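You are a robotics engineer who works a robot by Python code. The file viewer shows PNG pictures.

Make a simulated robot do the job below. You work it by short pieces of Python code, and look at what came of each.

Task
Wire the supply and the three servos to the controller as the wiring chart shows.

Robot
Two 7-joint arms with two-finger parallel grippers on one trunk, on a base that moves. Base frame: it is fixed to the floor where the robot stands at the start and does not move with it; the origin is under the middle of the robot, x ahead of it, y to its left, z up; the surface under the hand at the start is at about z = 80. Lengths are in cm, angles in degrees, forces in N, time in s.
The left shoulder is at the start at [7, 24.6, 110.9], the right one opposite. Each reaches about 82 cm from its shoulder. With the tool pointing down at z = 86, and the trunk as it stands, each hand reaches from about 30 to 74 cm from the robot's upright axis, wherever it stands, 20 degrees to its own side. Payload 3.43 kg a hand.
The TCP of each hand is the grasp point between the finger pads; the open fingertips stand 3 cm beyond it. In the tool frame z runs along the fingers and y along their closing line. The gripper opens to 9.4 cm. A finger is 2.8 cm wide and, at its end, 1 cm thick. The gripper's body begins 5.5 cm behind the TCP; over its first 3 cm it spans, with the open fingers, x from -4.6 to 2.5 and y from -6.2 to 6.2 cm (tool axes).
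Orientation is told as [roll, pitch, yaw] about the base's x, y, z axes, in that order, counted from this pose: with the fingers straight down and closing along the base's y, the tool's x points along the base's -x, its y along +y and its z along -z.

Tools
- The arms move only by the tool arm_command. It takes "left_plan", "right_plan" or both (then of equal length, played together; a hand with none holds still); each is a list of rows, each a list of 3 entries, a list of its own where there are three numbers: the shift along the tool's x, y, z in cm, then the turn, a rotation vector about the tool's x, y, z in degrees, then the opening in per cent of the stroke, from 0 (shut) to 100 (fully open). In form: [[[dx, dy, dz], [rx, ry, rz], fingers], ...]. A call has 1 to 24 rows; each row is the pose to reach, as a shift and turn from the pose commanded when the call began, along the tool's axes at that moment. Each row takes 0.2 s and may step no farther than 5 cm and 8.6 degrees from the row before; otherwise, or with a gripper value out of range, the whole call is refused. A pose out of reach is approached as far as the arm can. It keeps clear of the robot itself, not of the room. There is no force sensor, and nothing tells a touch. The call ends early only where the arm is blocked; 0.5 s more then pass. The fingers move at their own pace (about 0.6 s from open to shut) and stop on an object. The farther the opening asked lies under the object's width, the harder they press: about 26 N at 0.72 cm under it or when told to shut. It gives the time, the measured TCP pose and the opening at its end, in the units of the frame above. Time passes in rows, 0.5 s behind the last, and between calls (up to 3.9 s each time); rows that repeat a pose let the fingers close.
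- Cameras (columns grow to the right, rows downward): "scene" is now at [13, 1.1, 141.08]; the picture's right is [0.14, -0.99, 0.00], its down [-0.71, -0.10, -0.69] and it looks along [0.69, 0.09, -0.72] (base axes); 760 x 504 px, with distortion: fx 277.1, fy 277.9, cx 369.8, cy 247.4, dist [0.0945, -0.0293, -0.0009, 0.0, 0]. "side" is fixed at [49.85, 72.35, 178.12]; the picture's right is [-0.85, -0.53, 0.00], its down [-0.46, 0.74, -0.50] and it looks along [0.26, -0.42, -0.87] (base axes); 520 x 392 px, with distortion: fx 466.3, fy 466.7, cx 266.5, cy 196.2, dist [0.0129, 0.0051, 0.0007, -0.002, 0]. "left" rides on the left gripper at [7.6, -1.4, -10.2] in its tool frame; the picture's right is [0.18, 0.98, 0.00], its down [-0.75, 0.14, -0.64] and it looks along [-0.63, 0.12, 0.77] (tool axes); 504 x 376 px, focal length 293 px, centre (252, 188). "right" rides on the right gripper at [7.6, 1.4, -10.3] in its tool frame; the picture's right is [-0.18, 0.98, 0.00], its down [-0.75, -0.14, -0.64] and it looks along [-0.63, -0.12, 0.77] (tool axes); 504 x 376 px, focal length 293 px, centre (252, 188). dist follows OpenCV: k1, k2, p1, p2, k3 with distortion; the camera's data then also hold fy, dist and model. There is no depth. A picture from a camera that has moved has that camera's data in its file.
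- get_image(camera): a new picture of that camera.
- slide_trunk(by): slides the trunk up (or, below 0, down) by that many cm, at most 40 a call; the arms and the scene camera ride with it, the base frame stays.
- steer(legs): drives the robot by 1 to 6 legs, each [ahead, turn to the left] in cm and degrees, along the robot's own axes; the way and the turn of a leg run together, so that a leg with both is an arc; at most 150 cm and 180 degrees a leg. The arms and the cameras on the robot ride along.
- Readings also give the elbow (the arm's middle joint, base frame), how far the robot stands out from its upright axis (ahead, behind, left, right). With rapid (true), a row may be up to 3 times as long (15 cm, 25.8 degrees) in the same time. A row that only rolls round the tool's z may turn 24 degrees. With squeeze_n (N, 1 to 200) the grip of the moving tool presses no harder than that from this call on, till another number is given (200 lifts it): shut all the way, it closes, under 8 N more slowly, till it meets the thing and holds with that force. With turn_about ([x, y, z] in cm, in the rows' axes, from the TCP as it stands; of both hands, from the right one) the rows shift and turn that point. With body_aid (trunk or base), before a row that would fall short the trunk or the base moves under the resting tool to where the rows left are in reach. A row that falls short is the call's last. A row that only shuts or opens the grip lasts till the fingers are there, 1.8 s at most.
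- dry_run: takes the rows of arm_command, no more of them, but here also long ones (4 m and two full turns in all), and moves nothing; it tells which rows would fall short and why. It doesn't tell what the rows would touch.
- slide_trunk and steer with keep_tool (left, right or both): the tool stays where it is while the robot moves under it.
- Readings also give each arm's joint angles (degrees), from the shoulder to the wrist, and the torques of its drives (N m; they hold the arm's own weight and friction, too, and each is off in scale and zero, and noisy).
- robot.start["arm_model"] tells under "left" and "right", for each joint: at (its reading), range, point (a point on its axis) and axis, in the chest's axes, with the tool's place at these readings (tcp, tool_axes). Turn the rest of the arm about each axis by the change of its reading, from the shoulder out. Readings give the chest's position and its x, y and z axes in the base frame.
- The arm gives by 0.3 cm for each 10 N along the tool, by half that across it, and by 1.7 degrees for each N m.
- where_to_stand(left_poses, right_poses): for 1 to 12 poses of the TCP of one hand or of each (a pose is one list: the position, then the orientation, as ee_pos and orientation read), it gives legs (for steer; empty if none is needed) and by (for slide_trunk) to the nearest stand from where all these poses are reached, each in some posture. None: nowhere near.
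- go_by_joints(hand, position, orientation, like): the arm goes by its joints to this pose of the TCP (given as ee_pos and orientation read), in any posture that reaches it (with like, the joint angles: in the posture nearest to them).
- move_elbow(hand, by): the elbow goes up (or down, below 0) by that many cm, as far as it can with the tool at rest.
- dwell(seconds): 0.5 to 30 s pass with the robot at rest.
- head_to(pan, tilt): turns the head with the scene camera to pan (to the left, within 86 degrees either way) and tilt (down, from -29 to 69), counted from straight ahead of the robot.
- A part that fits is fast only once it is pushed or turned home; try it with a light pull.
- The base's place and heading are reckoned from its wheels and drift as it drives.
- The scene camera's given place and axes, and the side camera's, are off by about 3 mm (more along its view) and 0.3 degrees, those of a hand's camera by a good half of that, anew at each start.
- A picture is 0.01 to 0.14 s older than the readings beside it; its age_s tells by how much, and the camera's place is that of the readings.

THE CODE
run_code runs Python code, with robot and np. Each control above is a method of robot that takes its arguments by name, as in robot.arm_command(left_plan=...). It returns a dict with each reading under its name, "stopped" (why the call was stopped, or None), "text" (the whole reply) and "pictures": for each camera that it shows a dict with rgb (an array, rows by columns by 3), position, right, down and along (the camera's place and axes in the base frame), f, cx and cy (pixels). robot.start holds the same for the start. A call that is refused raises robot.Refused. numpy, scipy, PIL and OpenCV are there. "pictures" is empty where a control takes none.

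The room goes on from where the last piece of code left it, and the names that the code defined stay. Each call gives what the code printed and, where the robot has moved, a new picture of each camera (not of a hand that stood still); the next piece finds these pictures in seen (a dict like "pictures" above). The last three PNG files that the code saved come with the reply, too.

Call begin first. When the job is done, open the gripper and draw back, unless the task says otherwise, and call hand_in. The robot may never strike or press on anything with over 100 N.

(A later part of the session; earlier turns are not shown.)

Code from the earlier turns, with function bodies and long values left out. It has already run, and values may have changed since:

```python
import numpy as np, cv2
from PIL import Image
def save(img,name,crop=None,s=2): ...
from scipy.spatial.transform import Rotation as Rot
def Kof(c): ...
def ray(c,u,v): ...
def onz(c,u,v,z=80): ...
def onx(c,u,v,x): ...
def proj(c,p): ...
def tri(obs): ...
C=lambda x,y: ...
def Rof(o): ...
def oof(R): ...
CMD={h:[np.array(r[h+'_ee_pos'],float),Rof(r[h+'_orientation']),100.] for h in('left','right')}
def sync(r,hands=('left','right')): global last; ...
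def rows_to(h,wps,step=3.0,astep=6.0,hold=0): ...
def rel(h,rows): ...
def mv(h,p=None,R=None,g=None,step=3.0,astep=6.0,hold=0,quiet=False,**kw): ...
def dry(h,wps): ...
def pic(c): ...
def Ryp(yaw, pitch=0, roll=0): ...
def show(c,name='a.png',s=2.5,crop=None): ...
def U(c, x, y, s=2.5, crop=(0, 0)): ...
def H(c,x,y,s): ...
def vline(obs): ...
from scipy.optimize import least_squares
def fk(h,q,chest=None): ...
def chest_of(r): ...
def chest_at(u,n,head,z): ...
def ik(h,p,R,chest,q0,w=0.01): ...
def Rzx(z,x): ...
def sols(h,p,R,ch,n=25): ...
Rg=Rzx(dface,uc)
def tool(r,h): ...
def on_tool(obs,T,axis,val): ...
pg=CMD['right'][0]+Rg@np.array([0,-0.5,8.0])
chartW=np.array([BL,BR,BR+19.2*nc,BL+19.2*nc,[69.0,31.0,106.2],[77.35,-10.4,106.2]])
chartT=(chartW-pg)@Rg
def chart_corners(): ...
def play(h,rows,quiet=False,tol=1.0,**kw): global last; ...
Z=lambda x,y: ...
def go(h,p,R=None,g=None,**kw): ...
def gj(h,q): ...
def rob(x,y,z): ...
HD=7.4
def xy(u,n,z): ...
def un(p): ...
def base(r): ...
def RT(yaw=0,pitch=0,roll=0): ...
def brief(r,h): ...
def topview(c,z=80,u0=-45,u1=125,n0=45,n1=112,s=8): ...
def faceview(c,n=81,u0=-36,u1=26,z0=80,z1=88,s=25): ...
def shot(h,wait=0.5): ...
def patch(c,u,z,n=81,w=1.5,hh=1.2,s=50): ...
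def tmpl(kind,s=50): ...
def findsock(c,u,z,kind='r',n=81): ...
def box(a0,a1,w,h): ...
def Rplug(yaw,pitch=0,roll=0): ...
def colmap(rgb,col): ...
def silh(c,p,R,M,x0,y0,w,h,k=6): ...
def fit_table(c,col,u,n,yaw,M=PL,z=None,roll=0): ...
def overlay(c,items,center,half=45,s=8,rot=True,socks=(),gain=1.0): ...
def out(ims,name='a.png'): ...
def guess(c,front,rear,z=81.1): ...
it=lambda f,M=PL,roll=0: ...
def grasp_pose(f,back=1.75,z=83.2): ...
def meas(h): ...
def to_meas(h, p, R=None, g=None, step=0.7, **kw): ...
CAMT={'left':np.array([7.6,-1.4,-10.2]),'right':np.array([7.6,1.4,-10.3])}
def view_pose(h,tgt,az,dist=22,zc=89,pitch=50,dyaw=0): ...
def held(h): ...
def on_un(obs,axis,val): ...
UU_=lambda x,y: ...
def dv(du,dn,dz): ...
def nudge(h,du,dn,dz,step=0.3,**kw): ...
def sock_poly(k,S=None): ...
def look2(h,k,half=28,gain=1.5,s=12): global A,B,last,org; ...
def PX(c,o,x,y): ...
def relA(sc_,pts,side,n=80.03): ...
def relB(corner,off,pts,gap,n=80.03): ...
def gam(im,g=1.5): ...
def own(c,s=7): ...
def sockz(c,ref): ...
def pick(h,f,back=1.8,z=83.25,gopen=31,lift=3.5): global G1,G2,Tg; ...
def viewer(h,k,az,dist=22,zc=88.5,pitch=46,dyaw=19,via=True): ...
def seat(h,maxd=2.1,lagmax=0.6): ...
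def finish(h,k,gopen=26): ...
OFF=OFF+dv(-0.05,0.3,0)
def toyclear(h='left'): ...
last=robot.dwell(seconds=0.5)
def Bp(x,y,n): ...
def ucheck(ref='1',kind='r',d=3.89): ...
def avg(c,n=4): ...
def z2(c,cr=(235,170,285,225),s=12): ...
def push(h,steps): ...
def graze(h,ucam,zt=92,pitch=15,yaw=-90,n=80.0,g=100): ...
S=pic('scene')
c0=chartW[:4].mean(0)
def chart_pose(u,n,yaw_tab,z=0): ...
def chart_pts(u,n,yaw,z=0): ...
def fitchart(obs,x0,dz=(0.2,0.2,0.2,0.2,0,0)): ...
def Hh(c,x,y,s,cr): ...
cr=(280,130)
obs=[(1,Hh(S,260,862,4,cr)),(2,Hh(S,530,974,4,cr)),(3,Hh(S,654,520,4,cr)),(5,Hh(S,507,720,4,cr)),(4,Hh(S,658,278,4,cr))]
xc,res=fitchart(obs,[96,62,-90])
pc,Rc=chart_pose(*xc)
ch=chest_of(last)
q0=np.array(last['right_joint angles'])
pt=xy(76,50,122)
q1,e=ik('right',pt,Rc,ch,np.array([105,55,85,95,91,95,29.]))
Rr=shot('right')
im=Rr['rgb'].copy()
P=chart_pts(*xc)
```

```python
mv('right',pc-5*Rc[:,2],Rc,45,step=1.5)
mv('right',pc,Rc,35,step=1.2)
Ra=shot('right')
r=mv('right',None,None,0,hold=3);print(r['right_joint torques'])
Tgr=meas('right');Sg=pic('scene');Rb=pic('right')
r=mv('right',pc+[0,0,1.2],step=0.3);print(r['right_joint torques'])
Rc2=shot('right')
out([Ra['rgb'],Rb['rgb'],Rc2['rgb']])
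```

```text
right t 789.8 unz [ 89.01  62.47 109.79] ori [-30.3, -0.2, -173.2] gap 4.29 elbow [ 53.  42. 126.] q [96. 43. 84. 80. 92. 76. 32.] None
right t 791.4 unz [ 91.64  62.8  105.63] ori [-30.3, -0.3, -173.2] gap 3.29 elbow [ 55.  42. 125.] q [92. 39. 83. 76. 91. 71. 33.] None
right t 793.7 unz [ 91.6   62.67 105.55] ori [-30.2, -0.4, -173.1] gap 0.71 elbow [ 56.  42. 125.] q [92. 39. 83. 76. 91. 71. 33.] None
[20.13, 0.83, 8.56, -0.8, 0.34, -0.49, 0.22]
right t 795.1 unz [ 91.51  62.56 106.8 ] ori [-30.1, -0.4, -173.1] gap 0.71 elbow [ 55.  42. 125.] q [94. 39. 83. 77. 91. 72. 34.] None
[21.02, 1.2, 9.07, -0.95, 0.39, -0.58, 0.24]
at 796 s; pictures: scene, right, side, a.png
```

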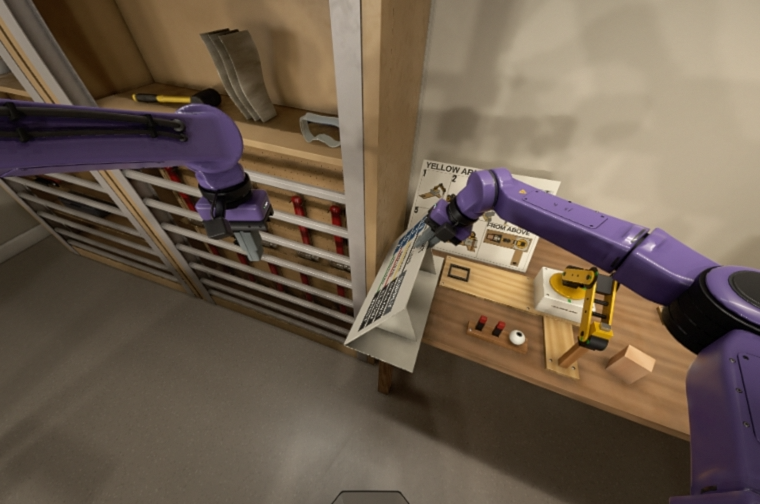

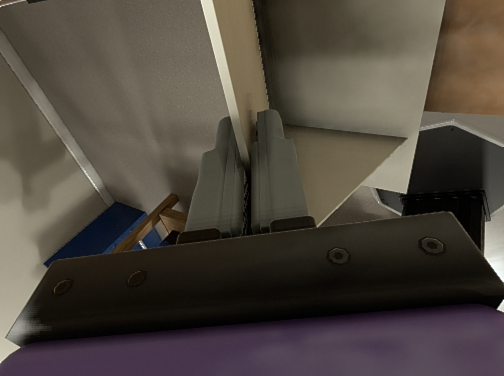

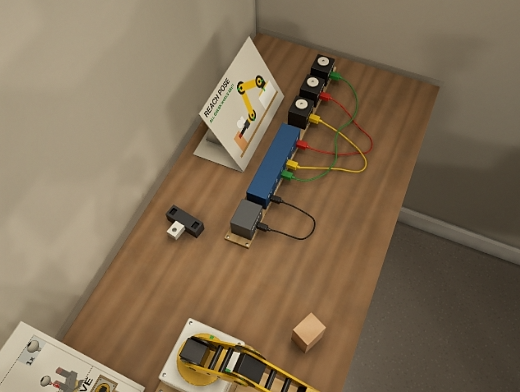

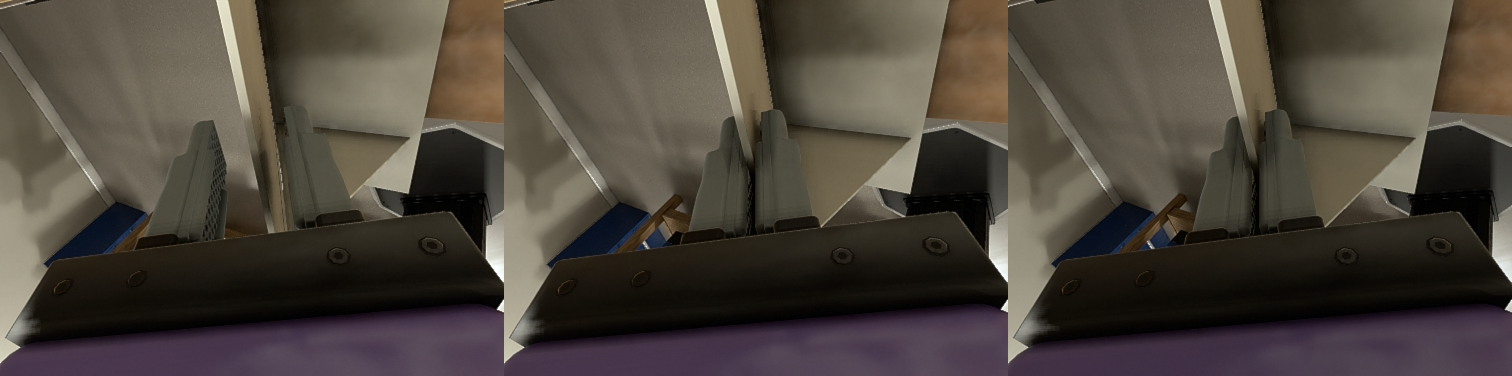

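```python
hd=last['robot x, y, heading'][2]
go('left',rob(38,46,116),Ryp(hd+20,0),0)
def chart_corners():
    p,R,_=CMD['right'];return np.array([un(c) for c in chartT@R.T+p])
for (u,n,yw,z) in[(95.8,62.3,-90.7,4),(95.3,60.5,-90.7,10),(94.3,47.5,-90.7,13.5)]:
    p1,R1=chart_pose(u,n,yw,z);go('right',p1,R1,step=1.5,astep=3)
wps=[]
for t in np.linspace(0,1,9):
    p1,R1=chart_pose(92-2*t,47-1*t,-85+(20+85)*t,14);wps.append((p1,R1,None))
print(dry('right',wps)['text'])
print(chart_corners())
```

```text
left t 798.0 unz [138.55  17.95 116.06] ori [0.1, 0.0, 47.9] gap 0.03 elbow [135. -13. 121.] q [ 162.   98.   42.  113.  -25. -151.  103.] None
right t 799.0 unz [ 91.31  62.14 109.66] ori [-30.1, -0.3, -173.1] gap 0.71 elbow [ 55.  42. 126.] q [97. 40. 84. 78. 91. 76. 34.] None
right t 800.7 unz [ 90.82  60.38 115.67] ori [-30.1, -0.3, -173.3] gap 0.71 elbow [ 54.  41. 129.] q [103.  42.  84.  82.  91.  81.  36.] None
right t 803.1 unz [ 89.87  47.4  119.07] ori [-30.1, -0.2, -173.2] gap 0.71 elbow [ 48.  39. 130.] q [109.  53.  88. 112.  88.  81.  57.] None
every row is in reach
[[103.69  68.68  93.5 ]
 [104.11  26.55  93.5 ]
 [ 84.91  26.32  93.5 ]
 [ 84.49  68.45  93.5 ]
 [ 88.66  68.45 119.7 ]
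 [ 89.1   26.22 119.7 ]]
at 803 s; pictures: scene, right, left, side
```

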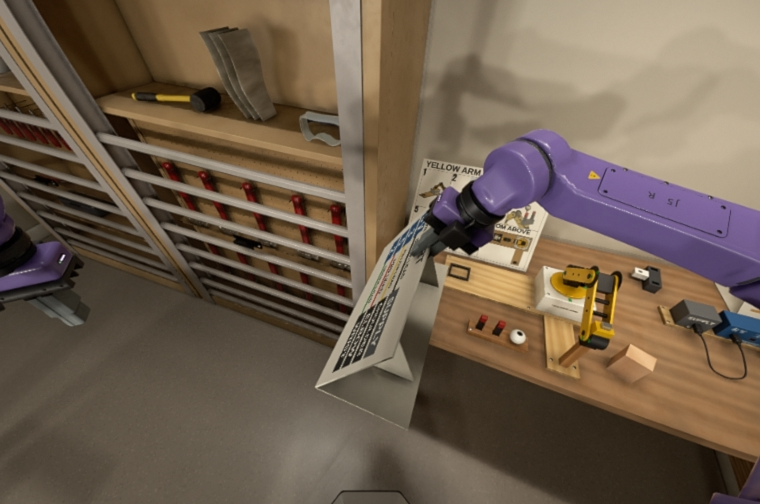

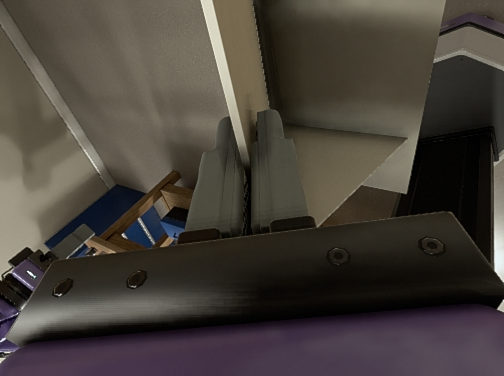

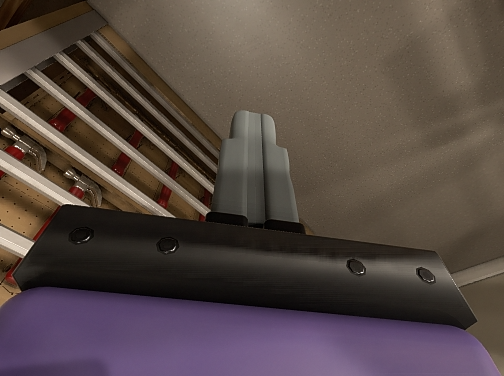

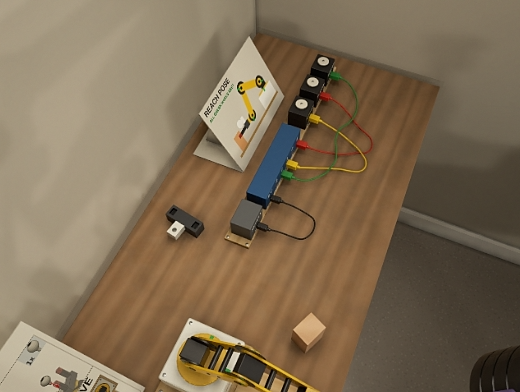

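```python
r=play('right',rows_to('right',wps,2,4.5))
print(chart_corners())
go('left',rob(48,30,118),Ryp(hd,0),0)
print(last['stands out'])
```

```text
right t 810.2 unz [ 91.43  50.32 119.45] ori [-29.9, 0.2, -62.9] gap 0.71 elbow [ 67.  40. 135.] q [ 117.   13.   63.   58.   86.  144. -104.] None
[[106.5   29.73  94.  ]
 [ 66.94  44.23  94.  ]
 [ 73.5   62.27  94.  ]
 [113.06  47.77  94.  ]
 [111.6   43.87 120.2 ]
 [ 71.93  58.39 120.2 ]]
left t 812.7 unz [126.86  33.03 118.12] ori [-0.1, 0.0, 28.1] gap 0.03 elbow [134.   0. 136.] q [ 138.   58.   53.  104.  -30. -110.   73.] None
[66.9, 27.2, 55.7, 36.5]
at 813 s; pictures: scene, right, left, side
```

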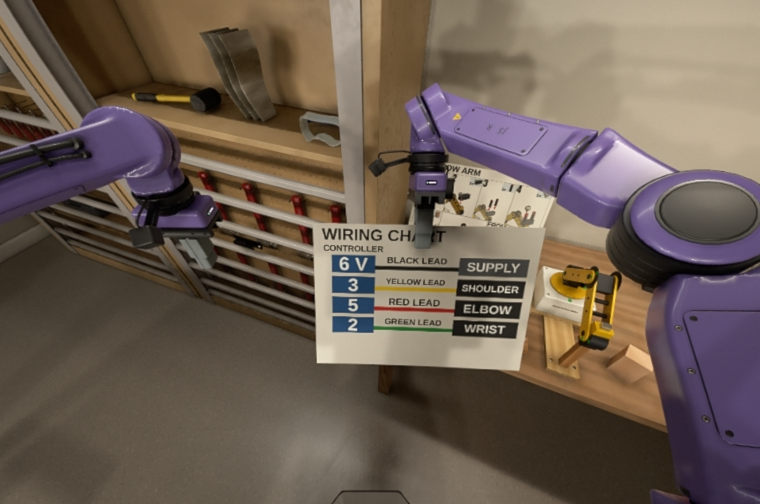

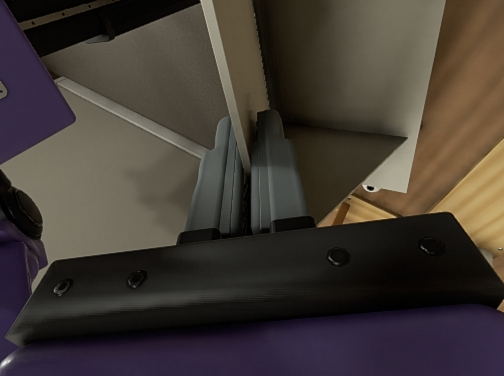

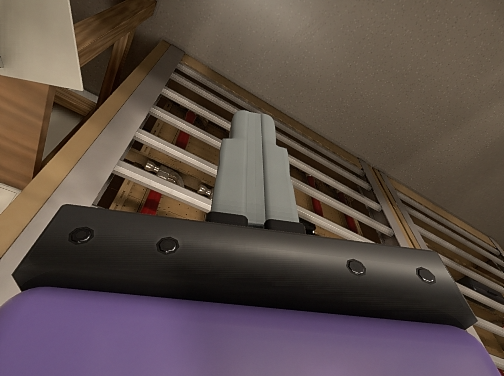

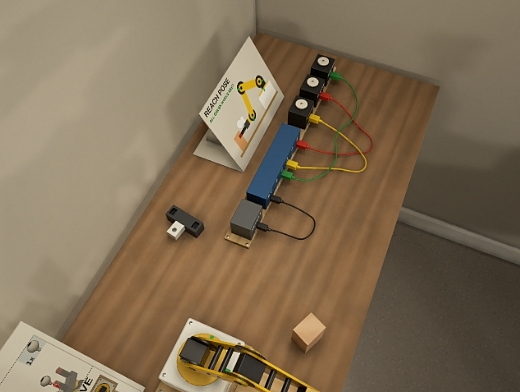

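```python
b=base(last)
r=robot.steer(legs=[[0,80-b[2]]]);sync(r);print(base(r),r['stopped'])
b=base(r);d=(b[0]-21)/np.sin(np.radians(b[2]))
r=robot.steer(legs=[[-d,0]]);sync(r);print(base(r),r['stopped'])
b=base(r)
r=robot.steer(legs=[[0,-b[2]]]);sync(r);print(base(r),r['stopped'])
r=robot.head_to(pan=0,tilt=45);sync(r)
print(chart_corners())
```

```text
[81.96 -1.33 80.1 ] None
[ 21.49 -12.06  80.3 ] None
[ 21.35 -11.95  -0.2 ] None
[[ 33.52  25.93  94.17]
 [ -8.61  25.29  93.95]
 [ -8.94  44.48  93.95]
 [ 33.19  45.12  94.17]
 [ 33.08  40.95 120.37]
 [ -9.15  40.29 120.15]]
at 825 s; pictures: scene, right, left, side
```

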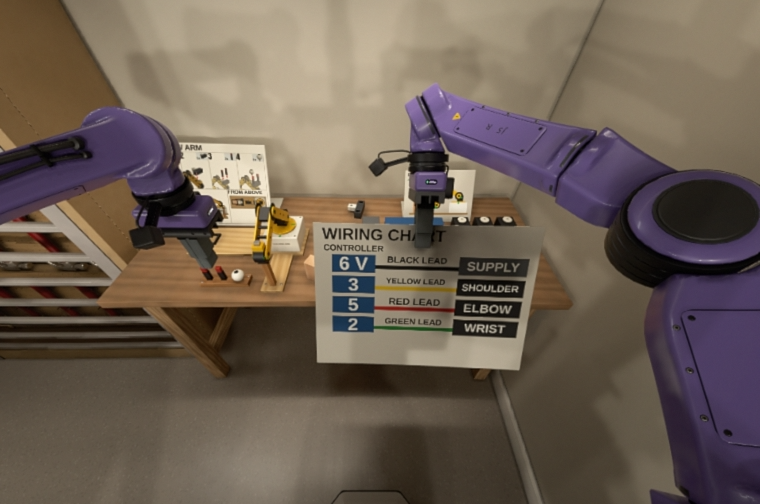

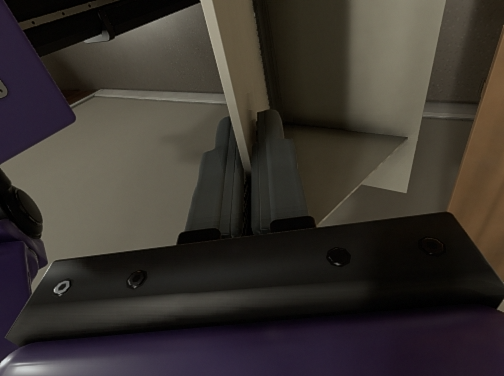

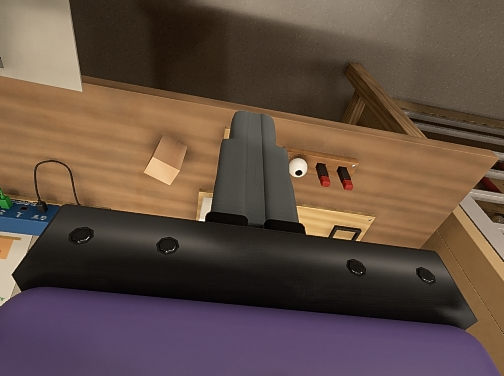

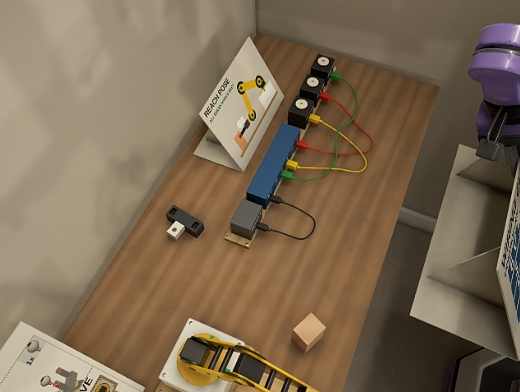

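```python
p1,R1=chart_pose(0,32,0,12);go('right',p1,R1,step=2,astep=3)
b=base(last)
r=robot.steer(legs=[[14-b[1],0]]);sync(r);print(base(r),r['stopped']);print(chart_corners())
go('left',xy(38,68,112),RT(-30,10),0);print(toyclear())
go('left',xy(31,74,100),RT(-50,15),0);print(toyclear())
Lc=shot('left');show(Lc,'a.png',2.5)
```

```text
right t 826.8 unz [ -0.25  36.55 117.73] ori [-30.0, 0.2, -82.5] gap 0.71 elbow [-18.  17. 136.] q [ 122.   34.   58.   79.   82.  139. -106.] None
[21.78 14.02  0.1 ] None
[[ 21.26  48.1   92.33]
 [-20.87  48.34  92.18]
 [-20.81  67.54  92.18]
 [ 21.33  67.3   92.33]
 [ 21.17  63.13 118.53]
 [-21.06  63.36 118.38]]
left t 831.5 unz [ 37.95  68.07 111.8 ] ori [-0.3, -10.0, -22.7] gap 0.03 elbow [ 63.  42. 134.] q [119.  42.  65.  98. -48. -86.  46.] None
11.3
left t 833.3 unz [31.14 74.02 99.75] ori [0.0, -14.8, -42.7] gap 0.03 elbow [ 57.  47. 127.] q [ 98.  28.  69.  80. -60. -70.  18.] None
14.0
at 834 s; pictures: scene, right, left, side, a.png
```

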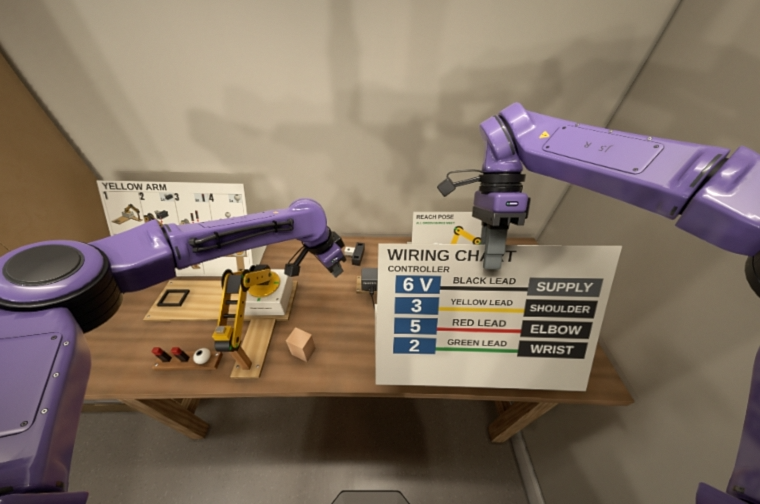

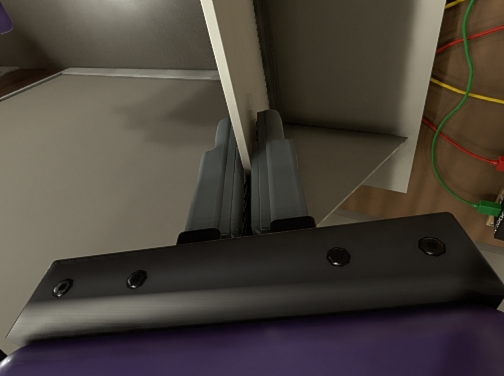

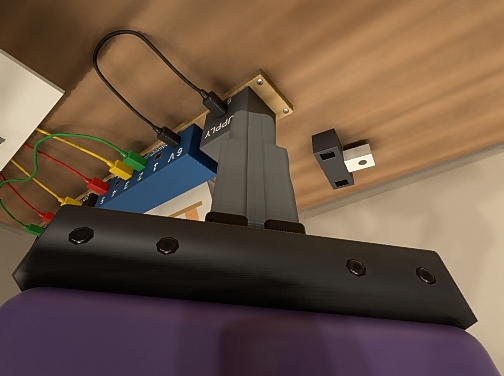

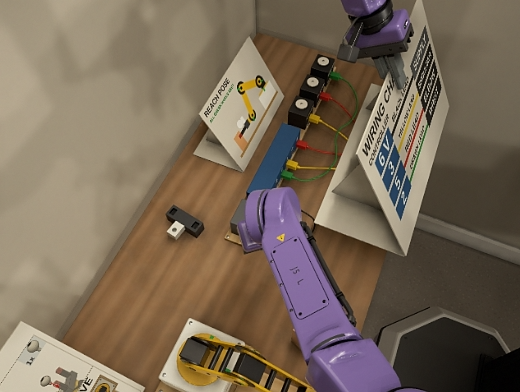

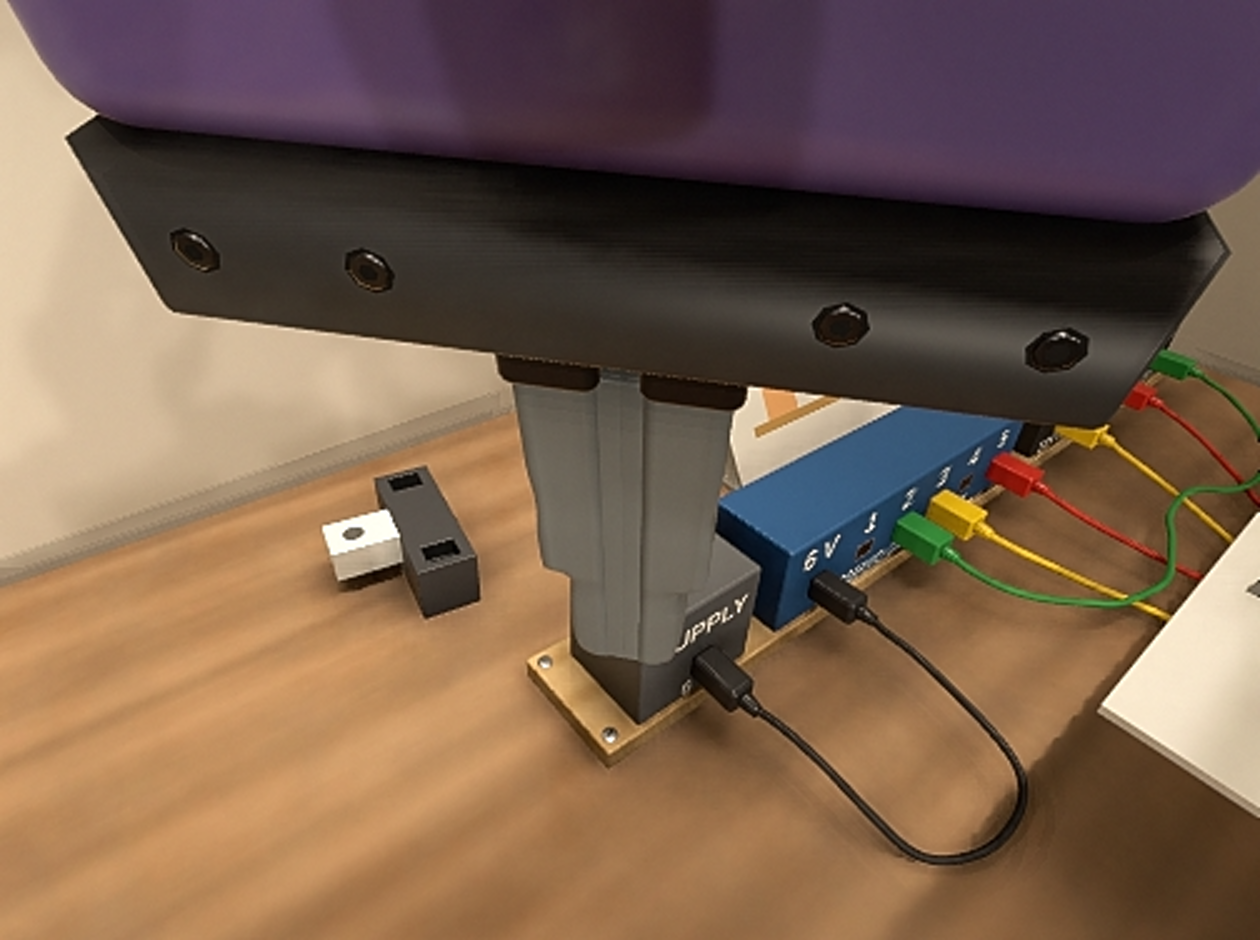

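```python
print('board corner',un(onz(*U(Lc,609,757),81.2)),'rear',un(onz(*U(Lc,528,660),81.2)))
print('s1',un(onz(*U(Lc,865,549),83.5)),'s4',un(onz(*U(Lc,965,482),83.5)))
print('board edge',un(onz(*U(Lc,780,634),81.2)),un(onz(*U(Lc,1045,457),81.2)))
print('stand corner',un(onz(*U(Lc,1099,709),92.45)),un(onz(*U(Lc,1258,515),92.45)))
print('black loop tip',un(onz(*U(Lc,990,850),80.2)))
S=pic('scene')
print('table front',[un(onz(S,x,y,80)) for x,y in((90,399),(300,399),(630,402))])
D=pic('side');Image.fromarray(topview(D,80.2,u0=-45,u1=50,n0=40,n1=95,s=12)).save('a.png')
```

```text
board corner [26.34 79.31 81.2 ] rear [26.19 85.39 81.2 ]
s1 [ 9.86 79.34 83.5 ] s4 [ 0.16 79.3  83.5 ]
board edge [15.79 79.38 81.2 ] [-10.63  78.76  81.2 ]
stand corner [20.56 67.15 92.45] [ 7.32 67.09 92.45]
black loop tip [16.9  67.72 80.2 ]
table front [array([87.18, 50.84, 80.  ]), array([38.42, 49.63, 80.  ]), array([-39.02,  50.23,  80.  ])]
at 834 s; pictures: a.png
```

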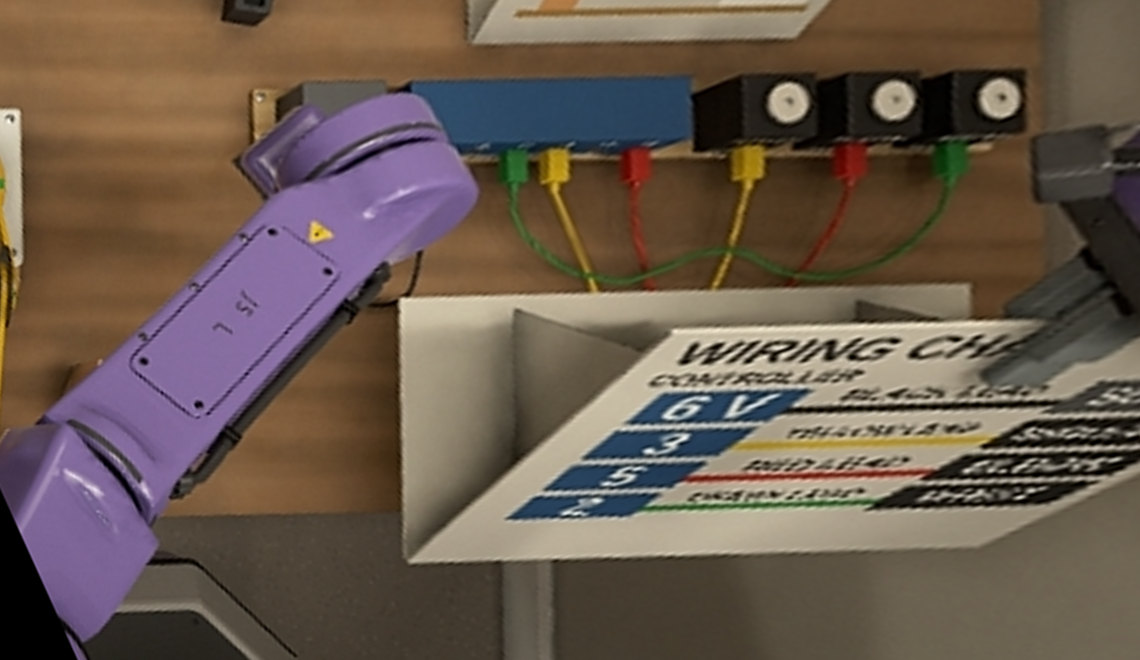

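```python
OFF=OFF+dv(0,-0.8,0)
def stand_pose(u,nb,z,yaw=0,tilt=0):
    # nb: back edge; tilt>0 raises the front about the back edge
    p,R=chart_pose(u+0.7,nb-9.6,yaw,z)
    piv=xy(u,nb,80+z);ax=dv(1,0,0);Q=Rot.from_rotvec(ax*np.radians(tilt)).as_matrix()
    return piv+Q@(p-piv),Q@R
pp,RR=stand_pose(-1.0,59.5,0,0,1.0);print(np.array([un(c) for c in chartT@RR.T+pp]))
print([robot.dry_run(right_plan=rel('right',rows_to('right',[stand_pose(-1,59.5,10,0,1)+(None,),stand_pose(-1,59.5,0,0,1)+(None,),stand_pose(-1,76,0,0,0)+(None,)],3,5)))['text']])
go('right',*stand_pose(-1,59.5,10,0,1),step=1.5)
go('right',*stand_pose(-1,59.5,1.5,0,1),step=1.2)
go('left',xy(30,68,96),RT(-90,25),100,step=2);print(toyclear())
Lc=shot('left');show(Lc,'a.png',2.5)
```

```text
[[ 20.77  40.26  80.34]
 [-21.37  40.35  80.33]
 [-21.37  59.55  80.  ]
 [ 20.77  59.45  80.  ]
 [ 20.72  55.74 106.27]
 [-21.51  55.82 106.27]]
['every row is in reach']
right t 835.5 unz [ -0.45  54.92 115.47] ori [-30.9, 0.0, -82.6] gap 0.71 elbow [-23.  40. 134.] q [123.  49.  62. 103.  85. 133. -90.] None
right t 837.5 unz [ -0.47  54.91 107.13] ori [-30.9, 0.1, -82.6] gap 0.71 elbow [-23.  41. 131.] q [113.  50.  61. 105.  84. 120. -82.] None
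left t 839.3 unz [30.07 67.89 95.67] ori [0.1, -25.0, -83.0] gap 9.4 elbow [ 62.  46. 121.] q [ 86.  39.  78.  90. -57. -67. -27.] None
8.7
at 840 s; pictures: scene, right, left, side, a.png
```

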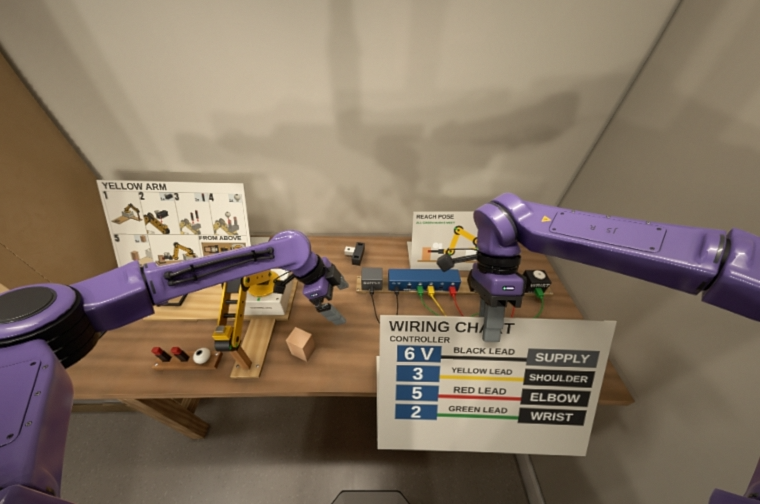

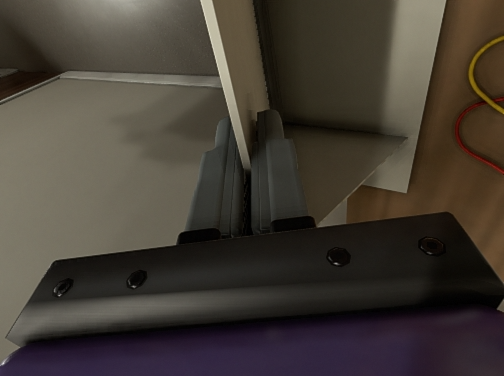

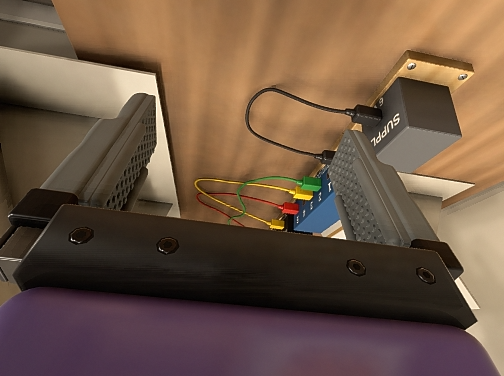

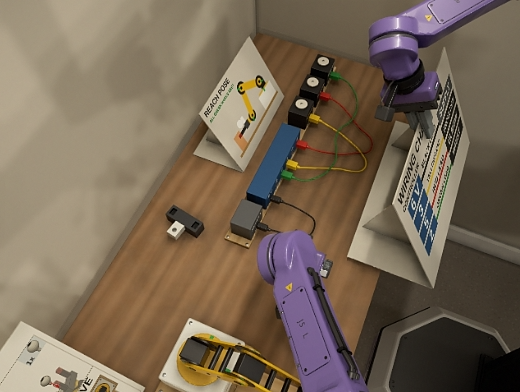

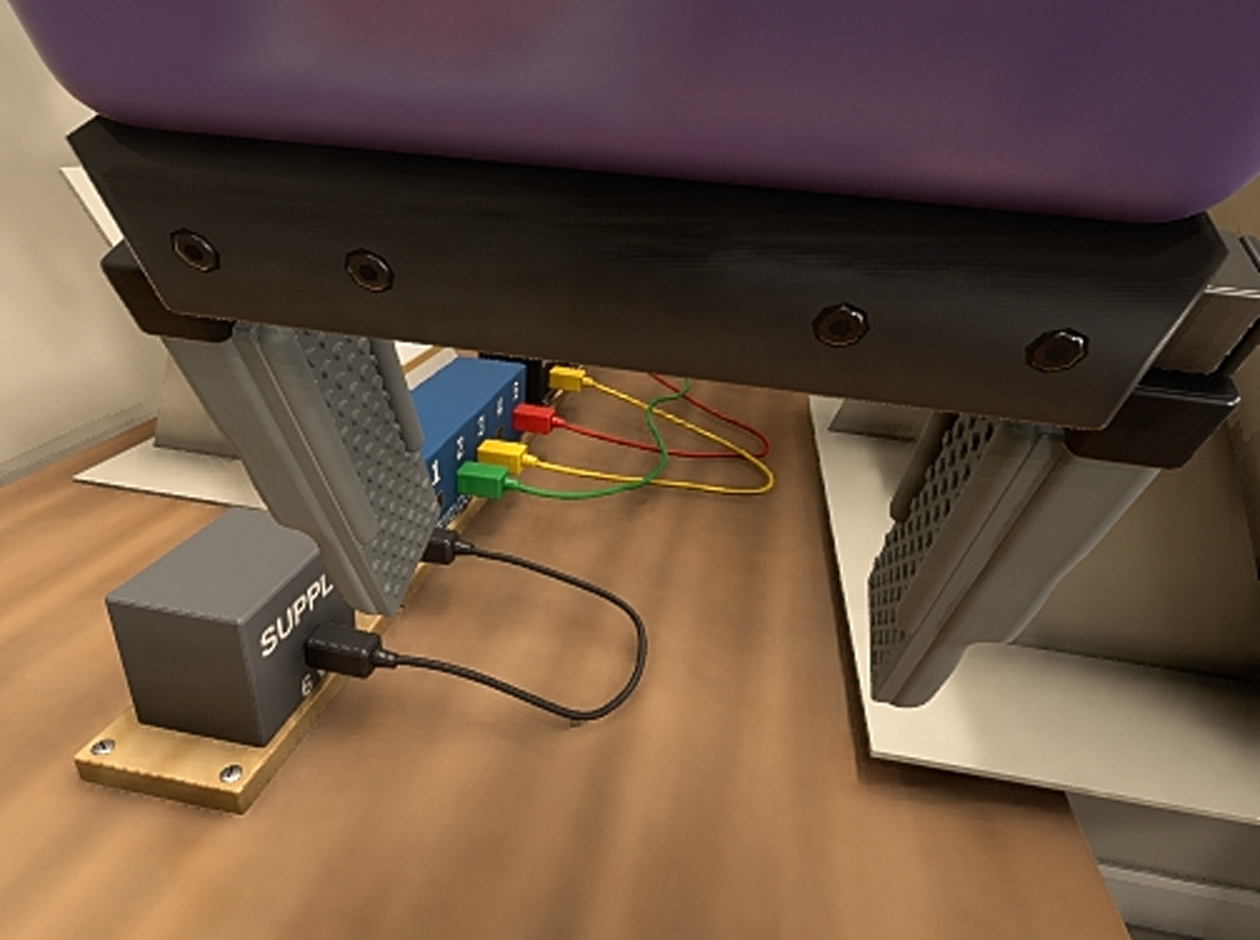

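```python
ims=[]
for z in(0.6,0.3,0.1,-0.1):
    r=mv('right',*stand_pose(-1,59.5,z,0,1),step=0.3,quiet=True)
    Lc=shot('left');Rr=pic('right');print(z,un(r['right_ee_pos']),r['right_orientation'],r['right_joint torques'])
    a=cv2.resize(cv2.rotate(Lc['rgb'],cv2.ROTATE_180)[280:330,330:390],None,fx=6,fy=6,interpolation=cv2.INTER_CUBIC)
    b=cv2.resize(Rr['rgb'][160:210,370:430],None,fx=6,fy=6,interpolation=cv2.INTER_CUBIC)
    ims.append(np.vstack([a,b]))
out(ims)
```

```text
0.6 [ -0.31  54.9  106.05] [-30.9, 0.1, -82.6] [15.81, -1.65, 8.04, -2.49, 0.66, 0.75, 0.23]
0.3 [ -0.28  54.88 105.8 ] [-30.9, 0.1, -82.6] [15.41, -1.5, 7.48, -2.19, 0.67, 0.79, 0.29]
0.1 [ -0.33  54.85 105.64] [-30.9, 0.1, -82.6] [15.74, -0.77, 7.45, -1.59, 0.59, 0.82, 0.29]
-0.1 [ -0.34  54.86 105.45] [-30.7, -0.2, -82.5] [14.73, -1.09, 7.11, -2.41, 0.47, 0.64, 0.29]
at 844 s; pictures: scene, right, side, a.png
```

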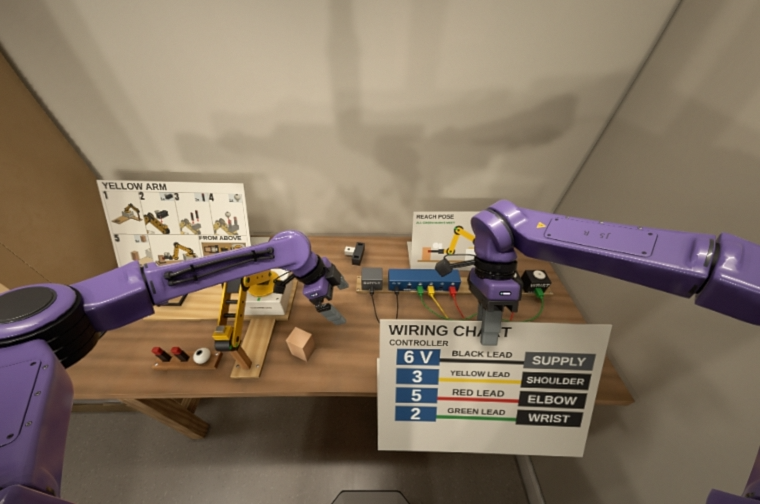

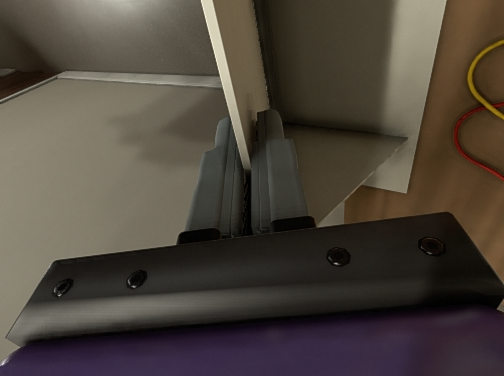

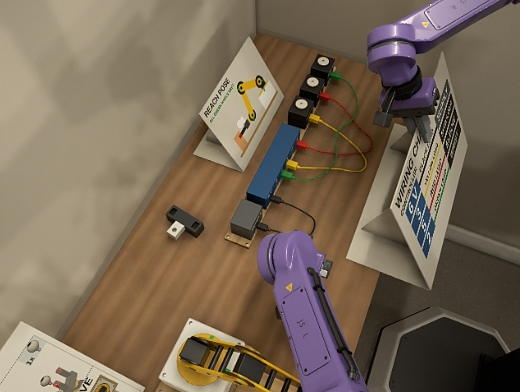

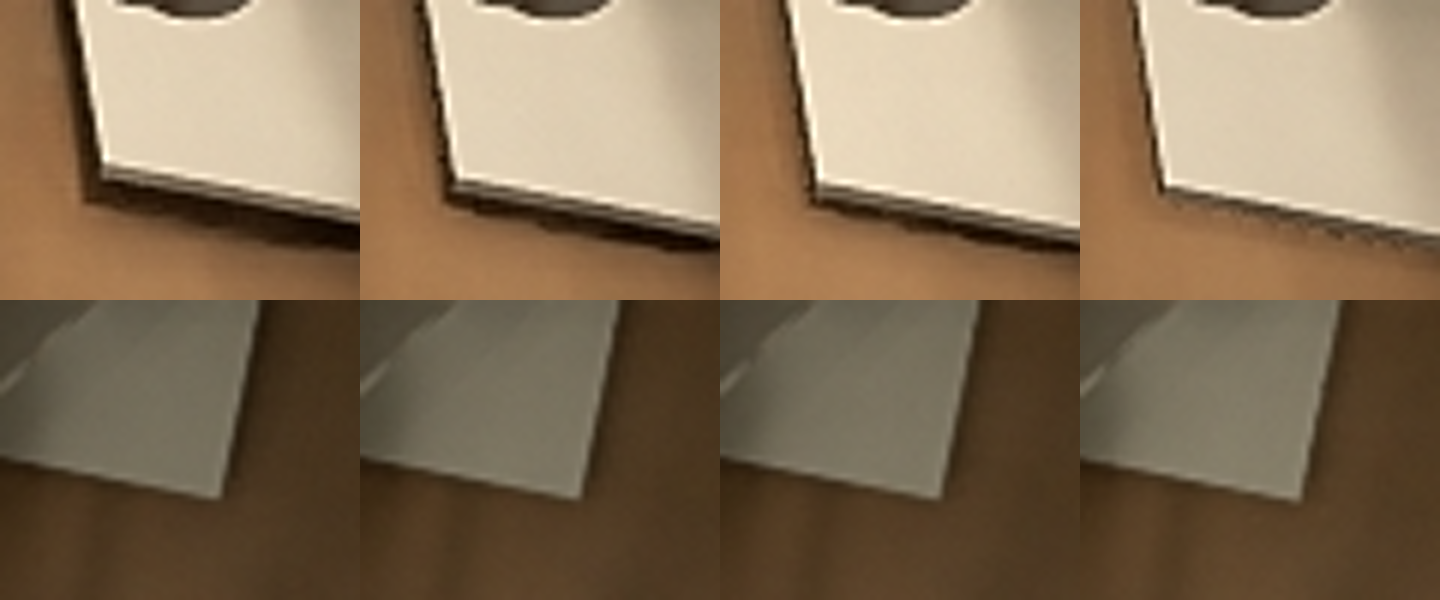

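```python
def slide(nb,u=-1,z=-0.12,tilt=1,yaw=0):
    r=mv('right',*stand_pose(u,nb,z,yaw,tilt),step=0.3,quiet=True)
    print(nb,un(r['right_ee_pos']),r['right_orientation'],r['right_joint torques'])
slide(62.5);slide(65.5)
Lc=shot('left');show(Lc,'a.png',4,(140,120,400,330))
```

```text
62.5 [ -0.31  57.74 105.71] [-31.8, -0.2, -82.6] [14.31, -1.96, 5.91, -2.73, -0.61, -1.22, 0.2]
65.5 [ -0.33  60.67 105.81] [-32.0, -0.1, -82.8] [15.55, -1.21, 6.13, -3.61, -0.71, -1.01, 0.1]
at 850 s; pictures: scene, right, side, a.png
```

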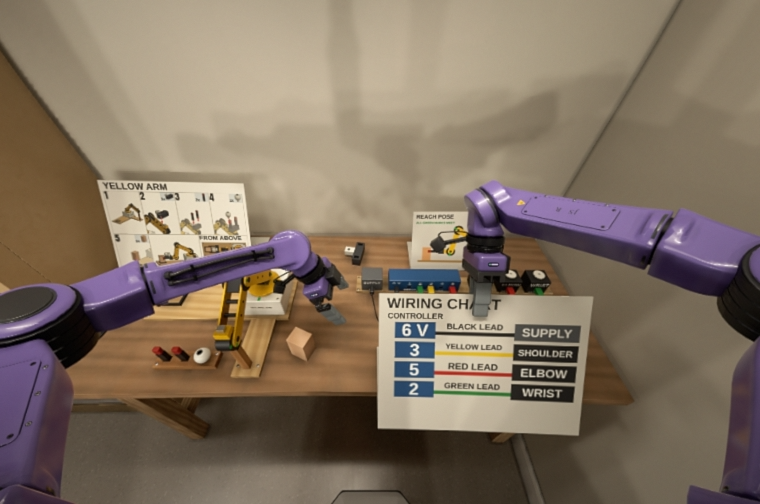

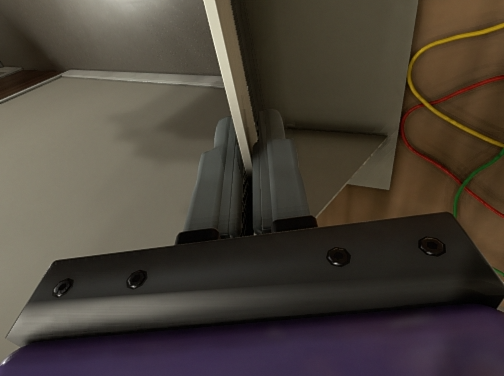

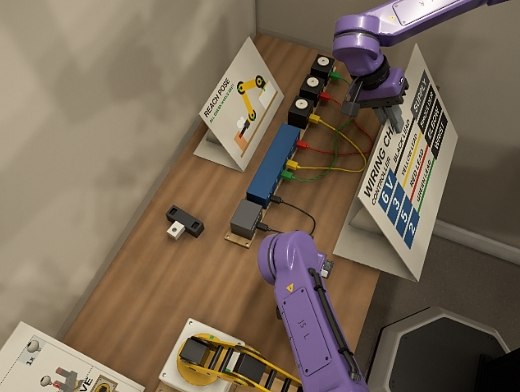

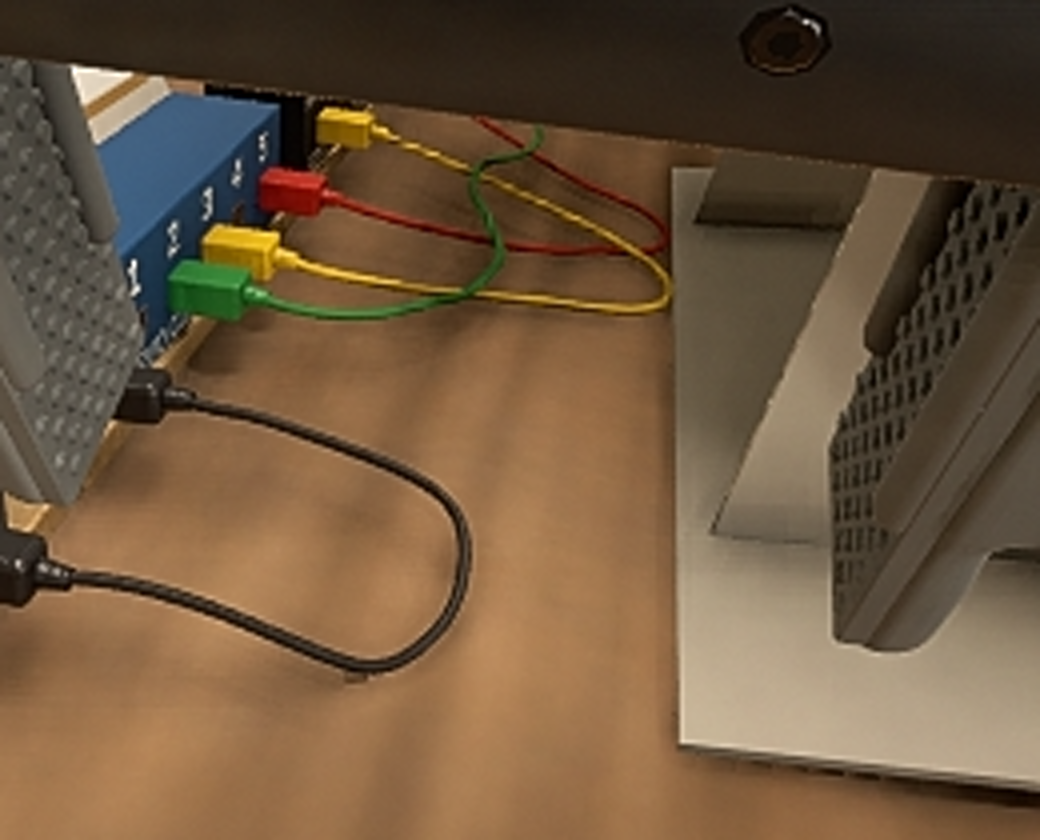

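```python
slide(63.5,z=0.05);slide(62.3,z=0.08)
Lc=shot('left');show(Lc,'a.png',4,(140,120,400,330))
Rr=pic('right');print('corner in left cam',un(onz(*U(Lc,681,742,4,(140,120)),80.3)))
```

```text
63.5 [ -0.45  58.83 105.57] [-31.1, 0.0, -82.7] [17.74, -0.32, 7.75, -1.99, 0.49, 0.72, 0.31]
62.3 [ -0.41  57.85 105.58] [-30.8, 0.1, -82.5] [16.62, -0.68, 7.68, -2.13, 0.59, 0.81, 0.23]
corner in left cam [20.22 62.74 80.3 ]
at 853 s; pictures: scene, right, side, a.png
```

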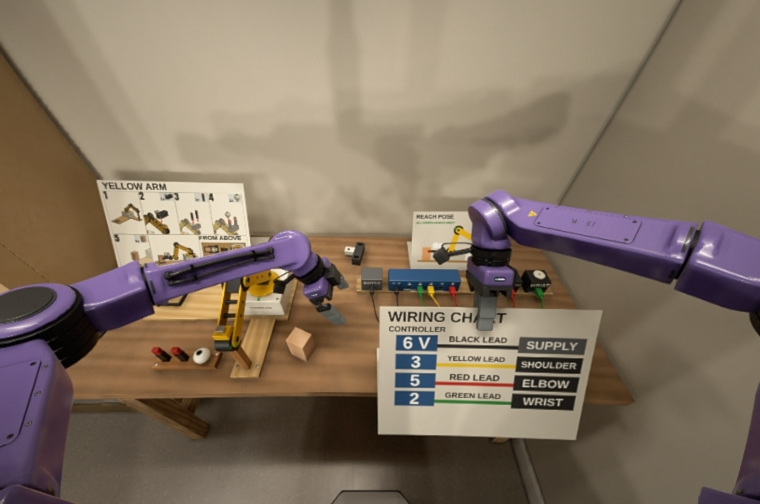

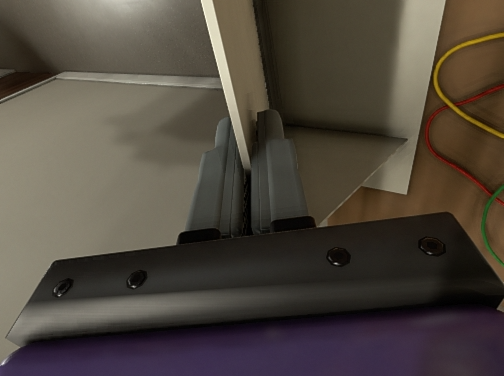

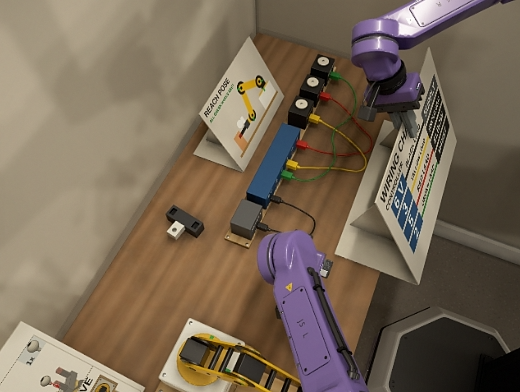

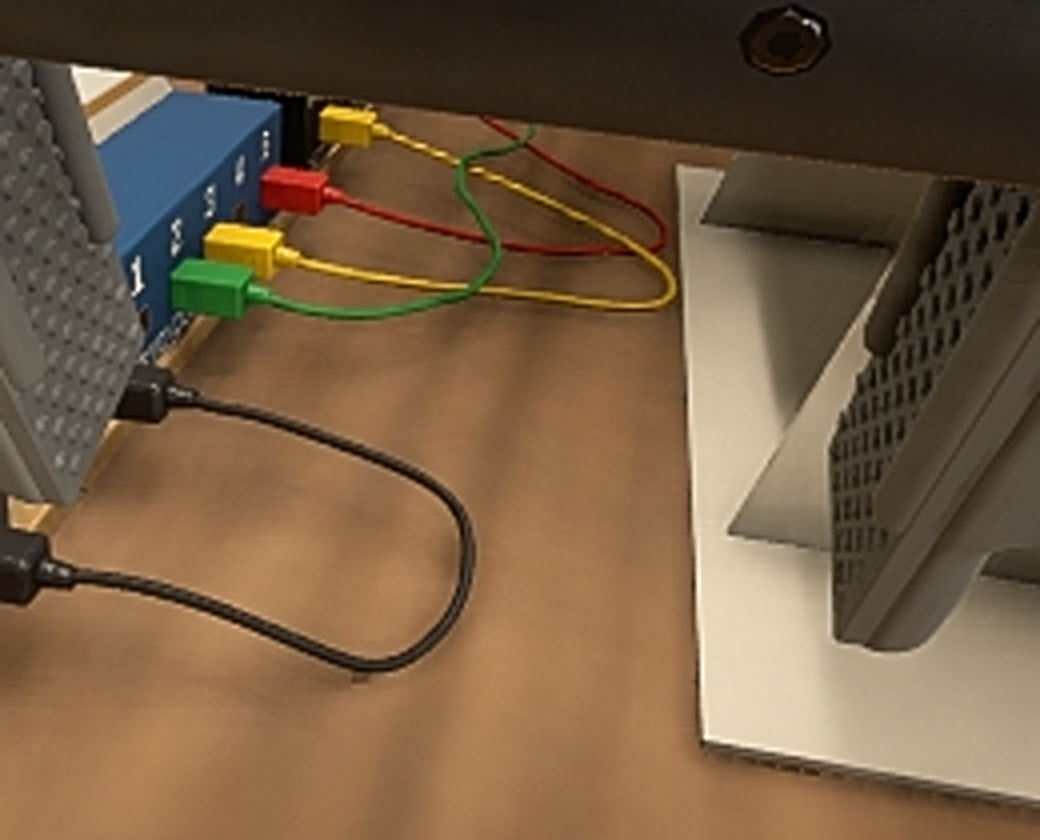

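```python
slide(64.3,z=0.12);Lc=shot('left');a=cv2.resize(cv2.rotate(Lc['rgb'],cv2.ROTATE_180)[130:330,160:360],None,fx=3.5,fy=3.5,interpolation=cv2.INTER_CUBIC)
slide(66.3,z=0.12);Lc=shot('left');b=cv2.resize(cv2.rotate(Lc['rgb'],cv2.ROTATE_180)[130:330,160:360],None,fx=3.5,fy=3.5,interpolation=cv2.INTER_CUBIC)
out([a,b])
```

```text
64.3 [ -0.48  59.85 105.7 ] [-31.0, 0.1, -82.6] [18.26, -1.2, 6.94, -3.19, 0.4, 0.67, 0.2]
66.3 [ -0.39  61.82 105.56] [-31.1, 0.0, -82.6] [18.67, -0.71, 7.72, -2.84, 0.21, 0.47, 0.28]
at 858 s; pictures: scene, right, side, a.png
```

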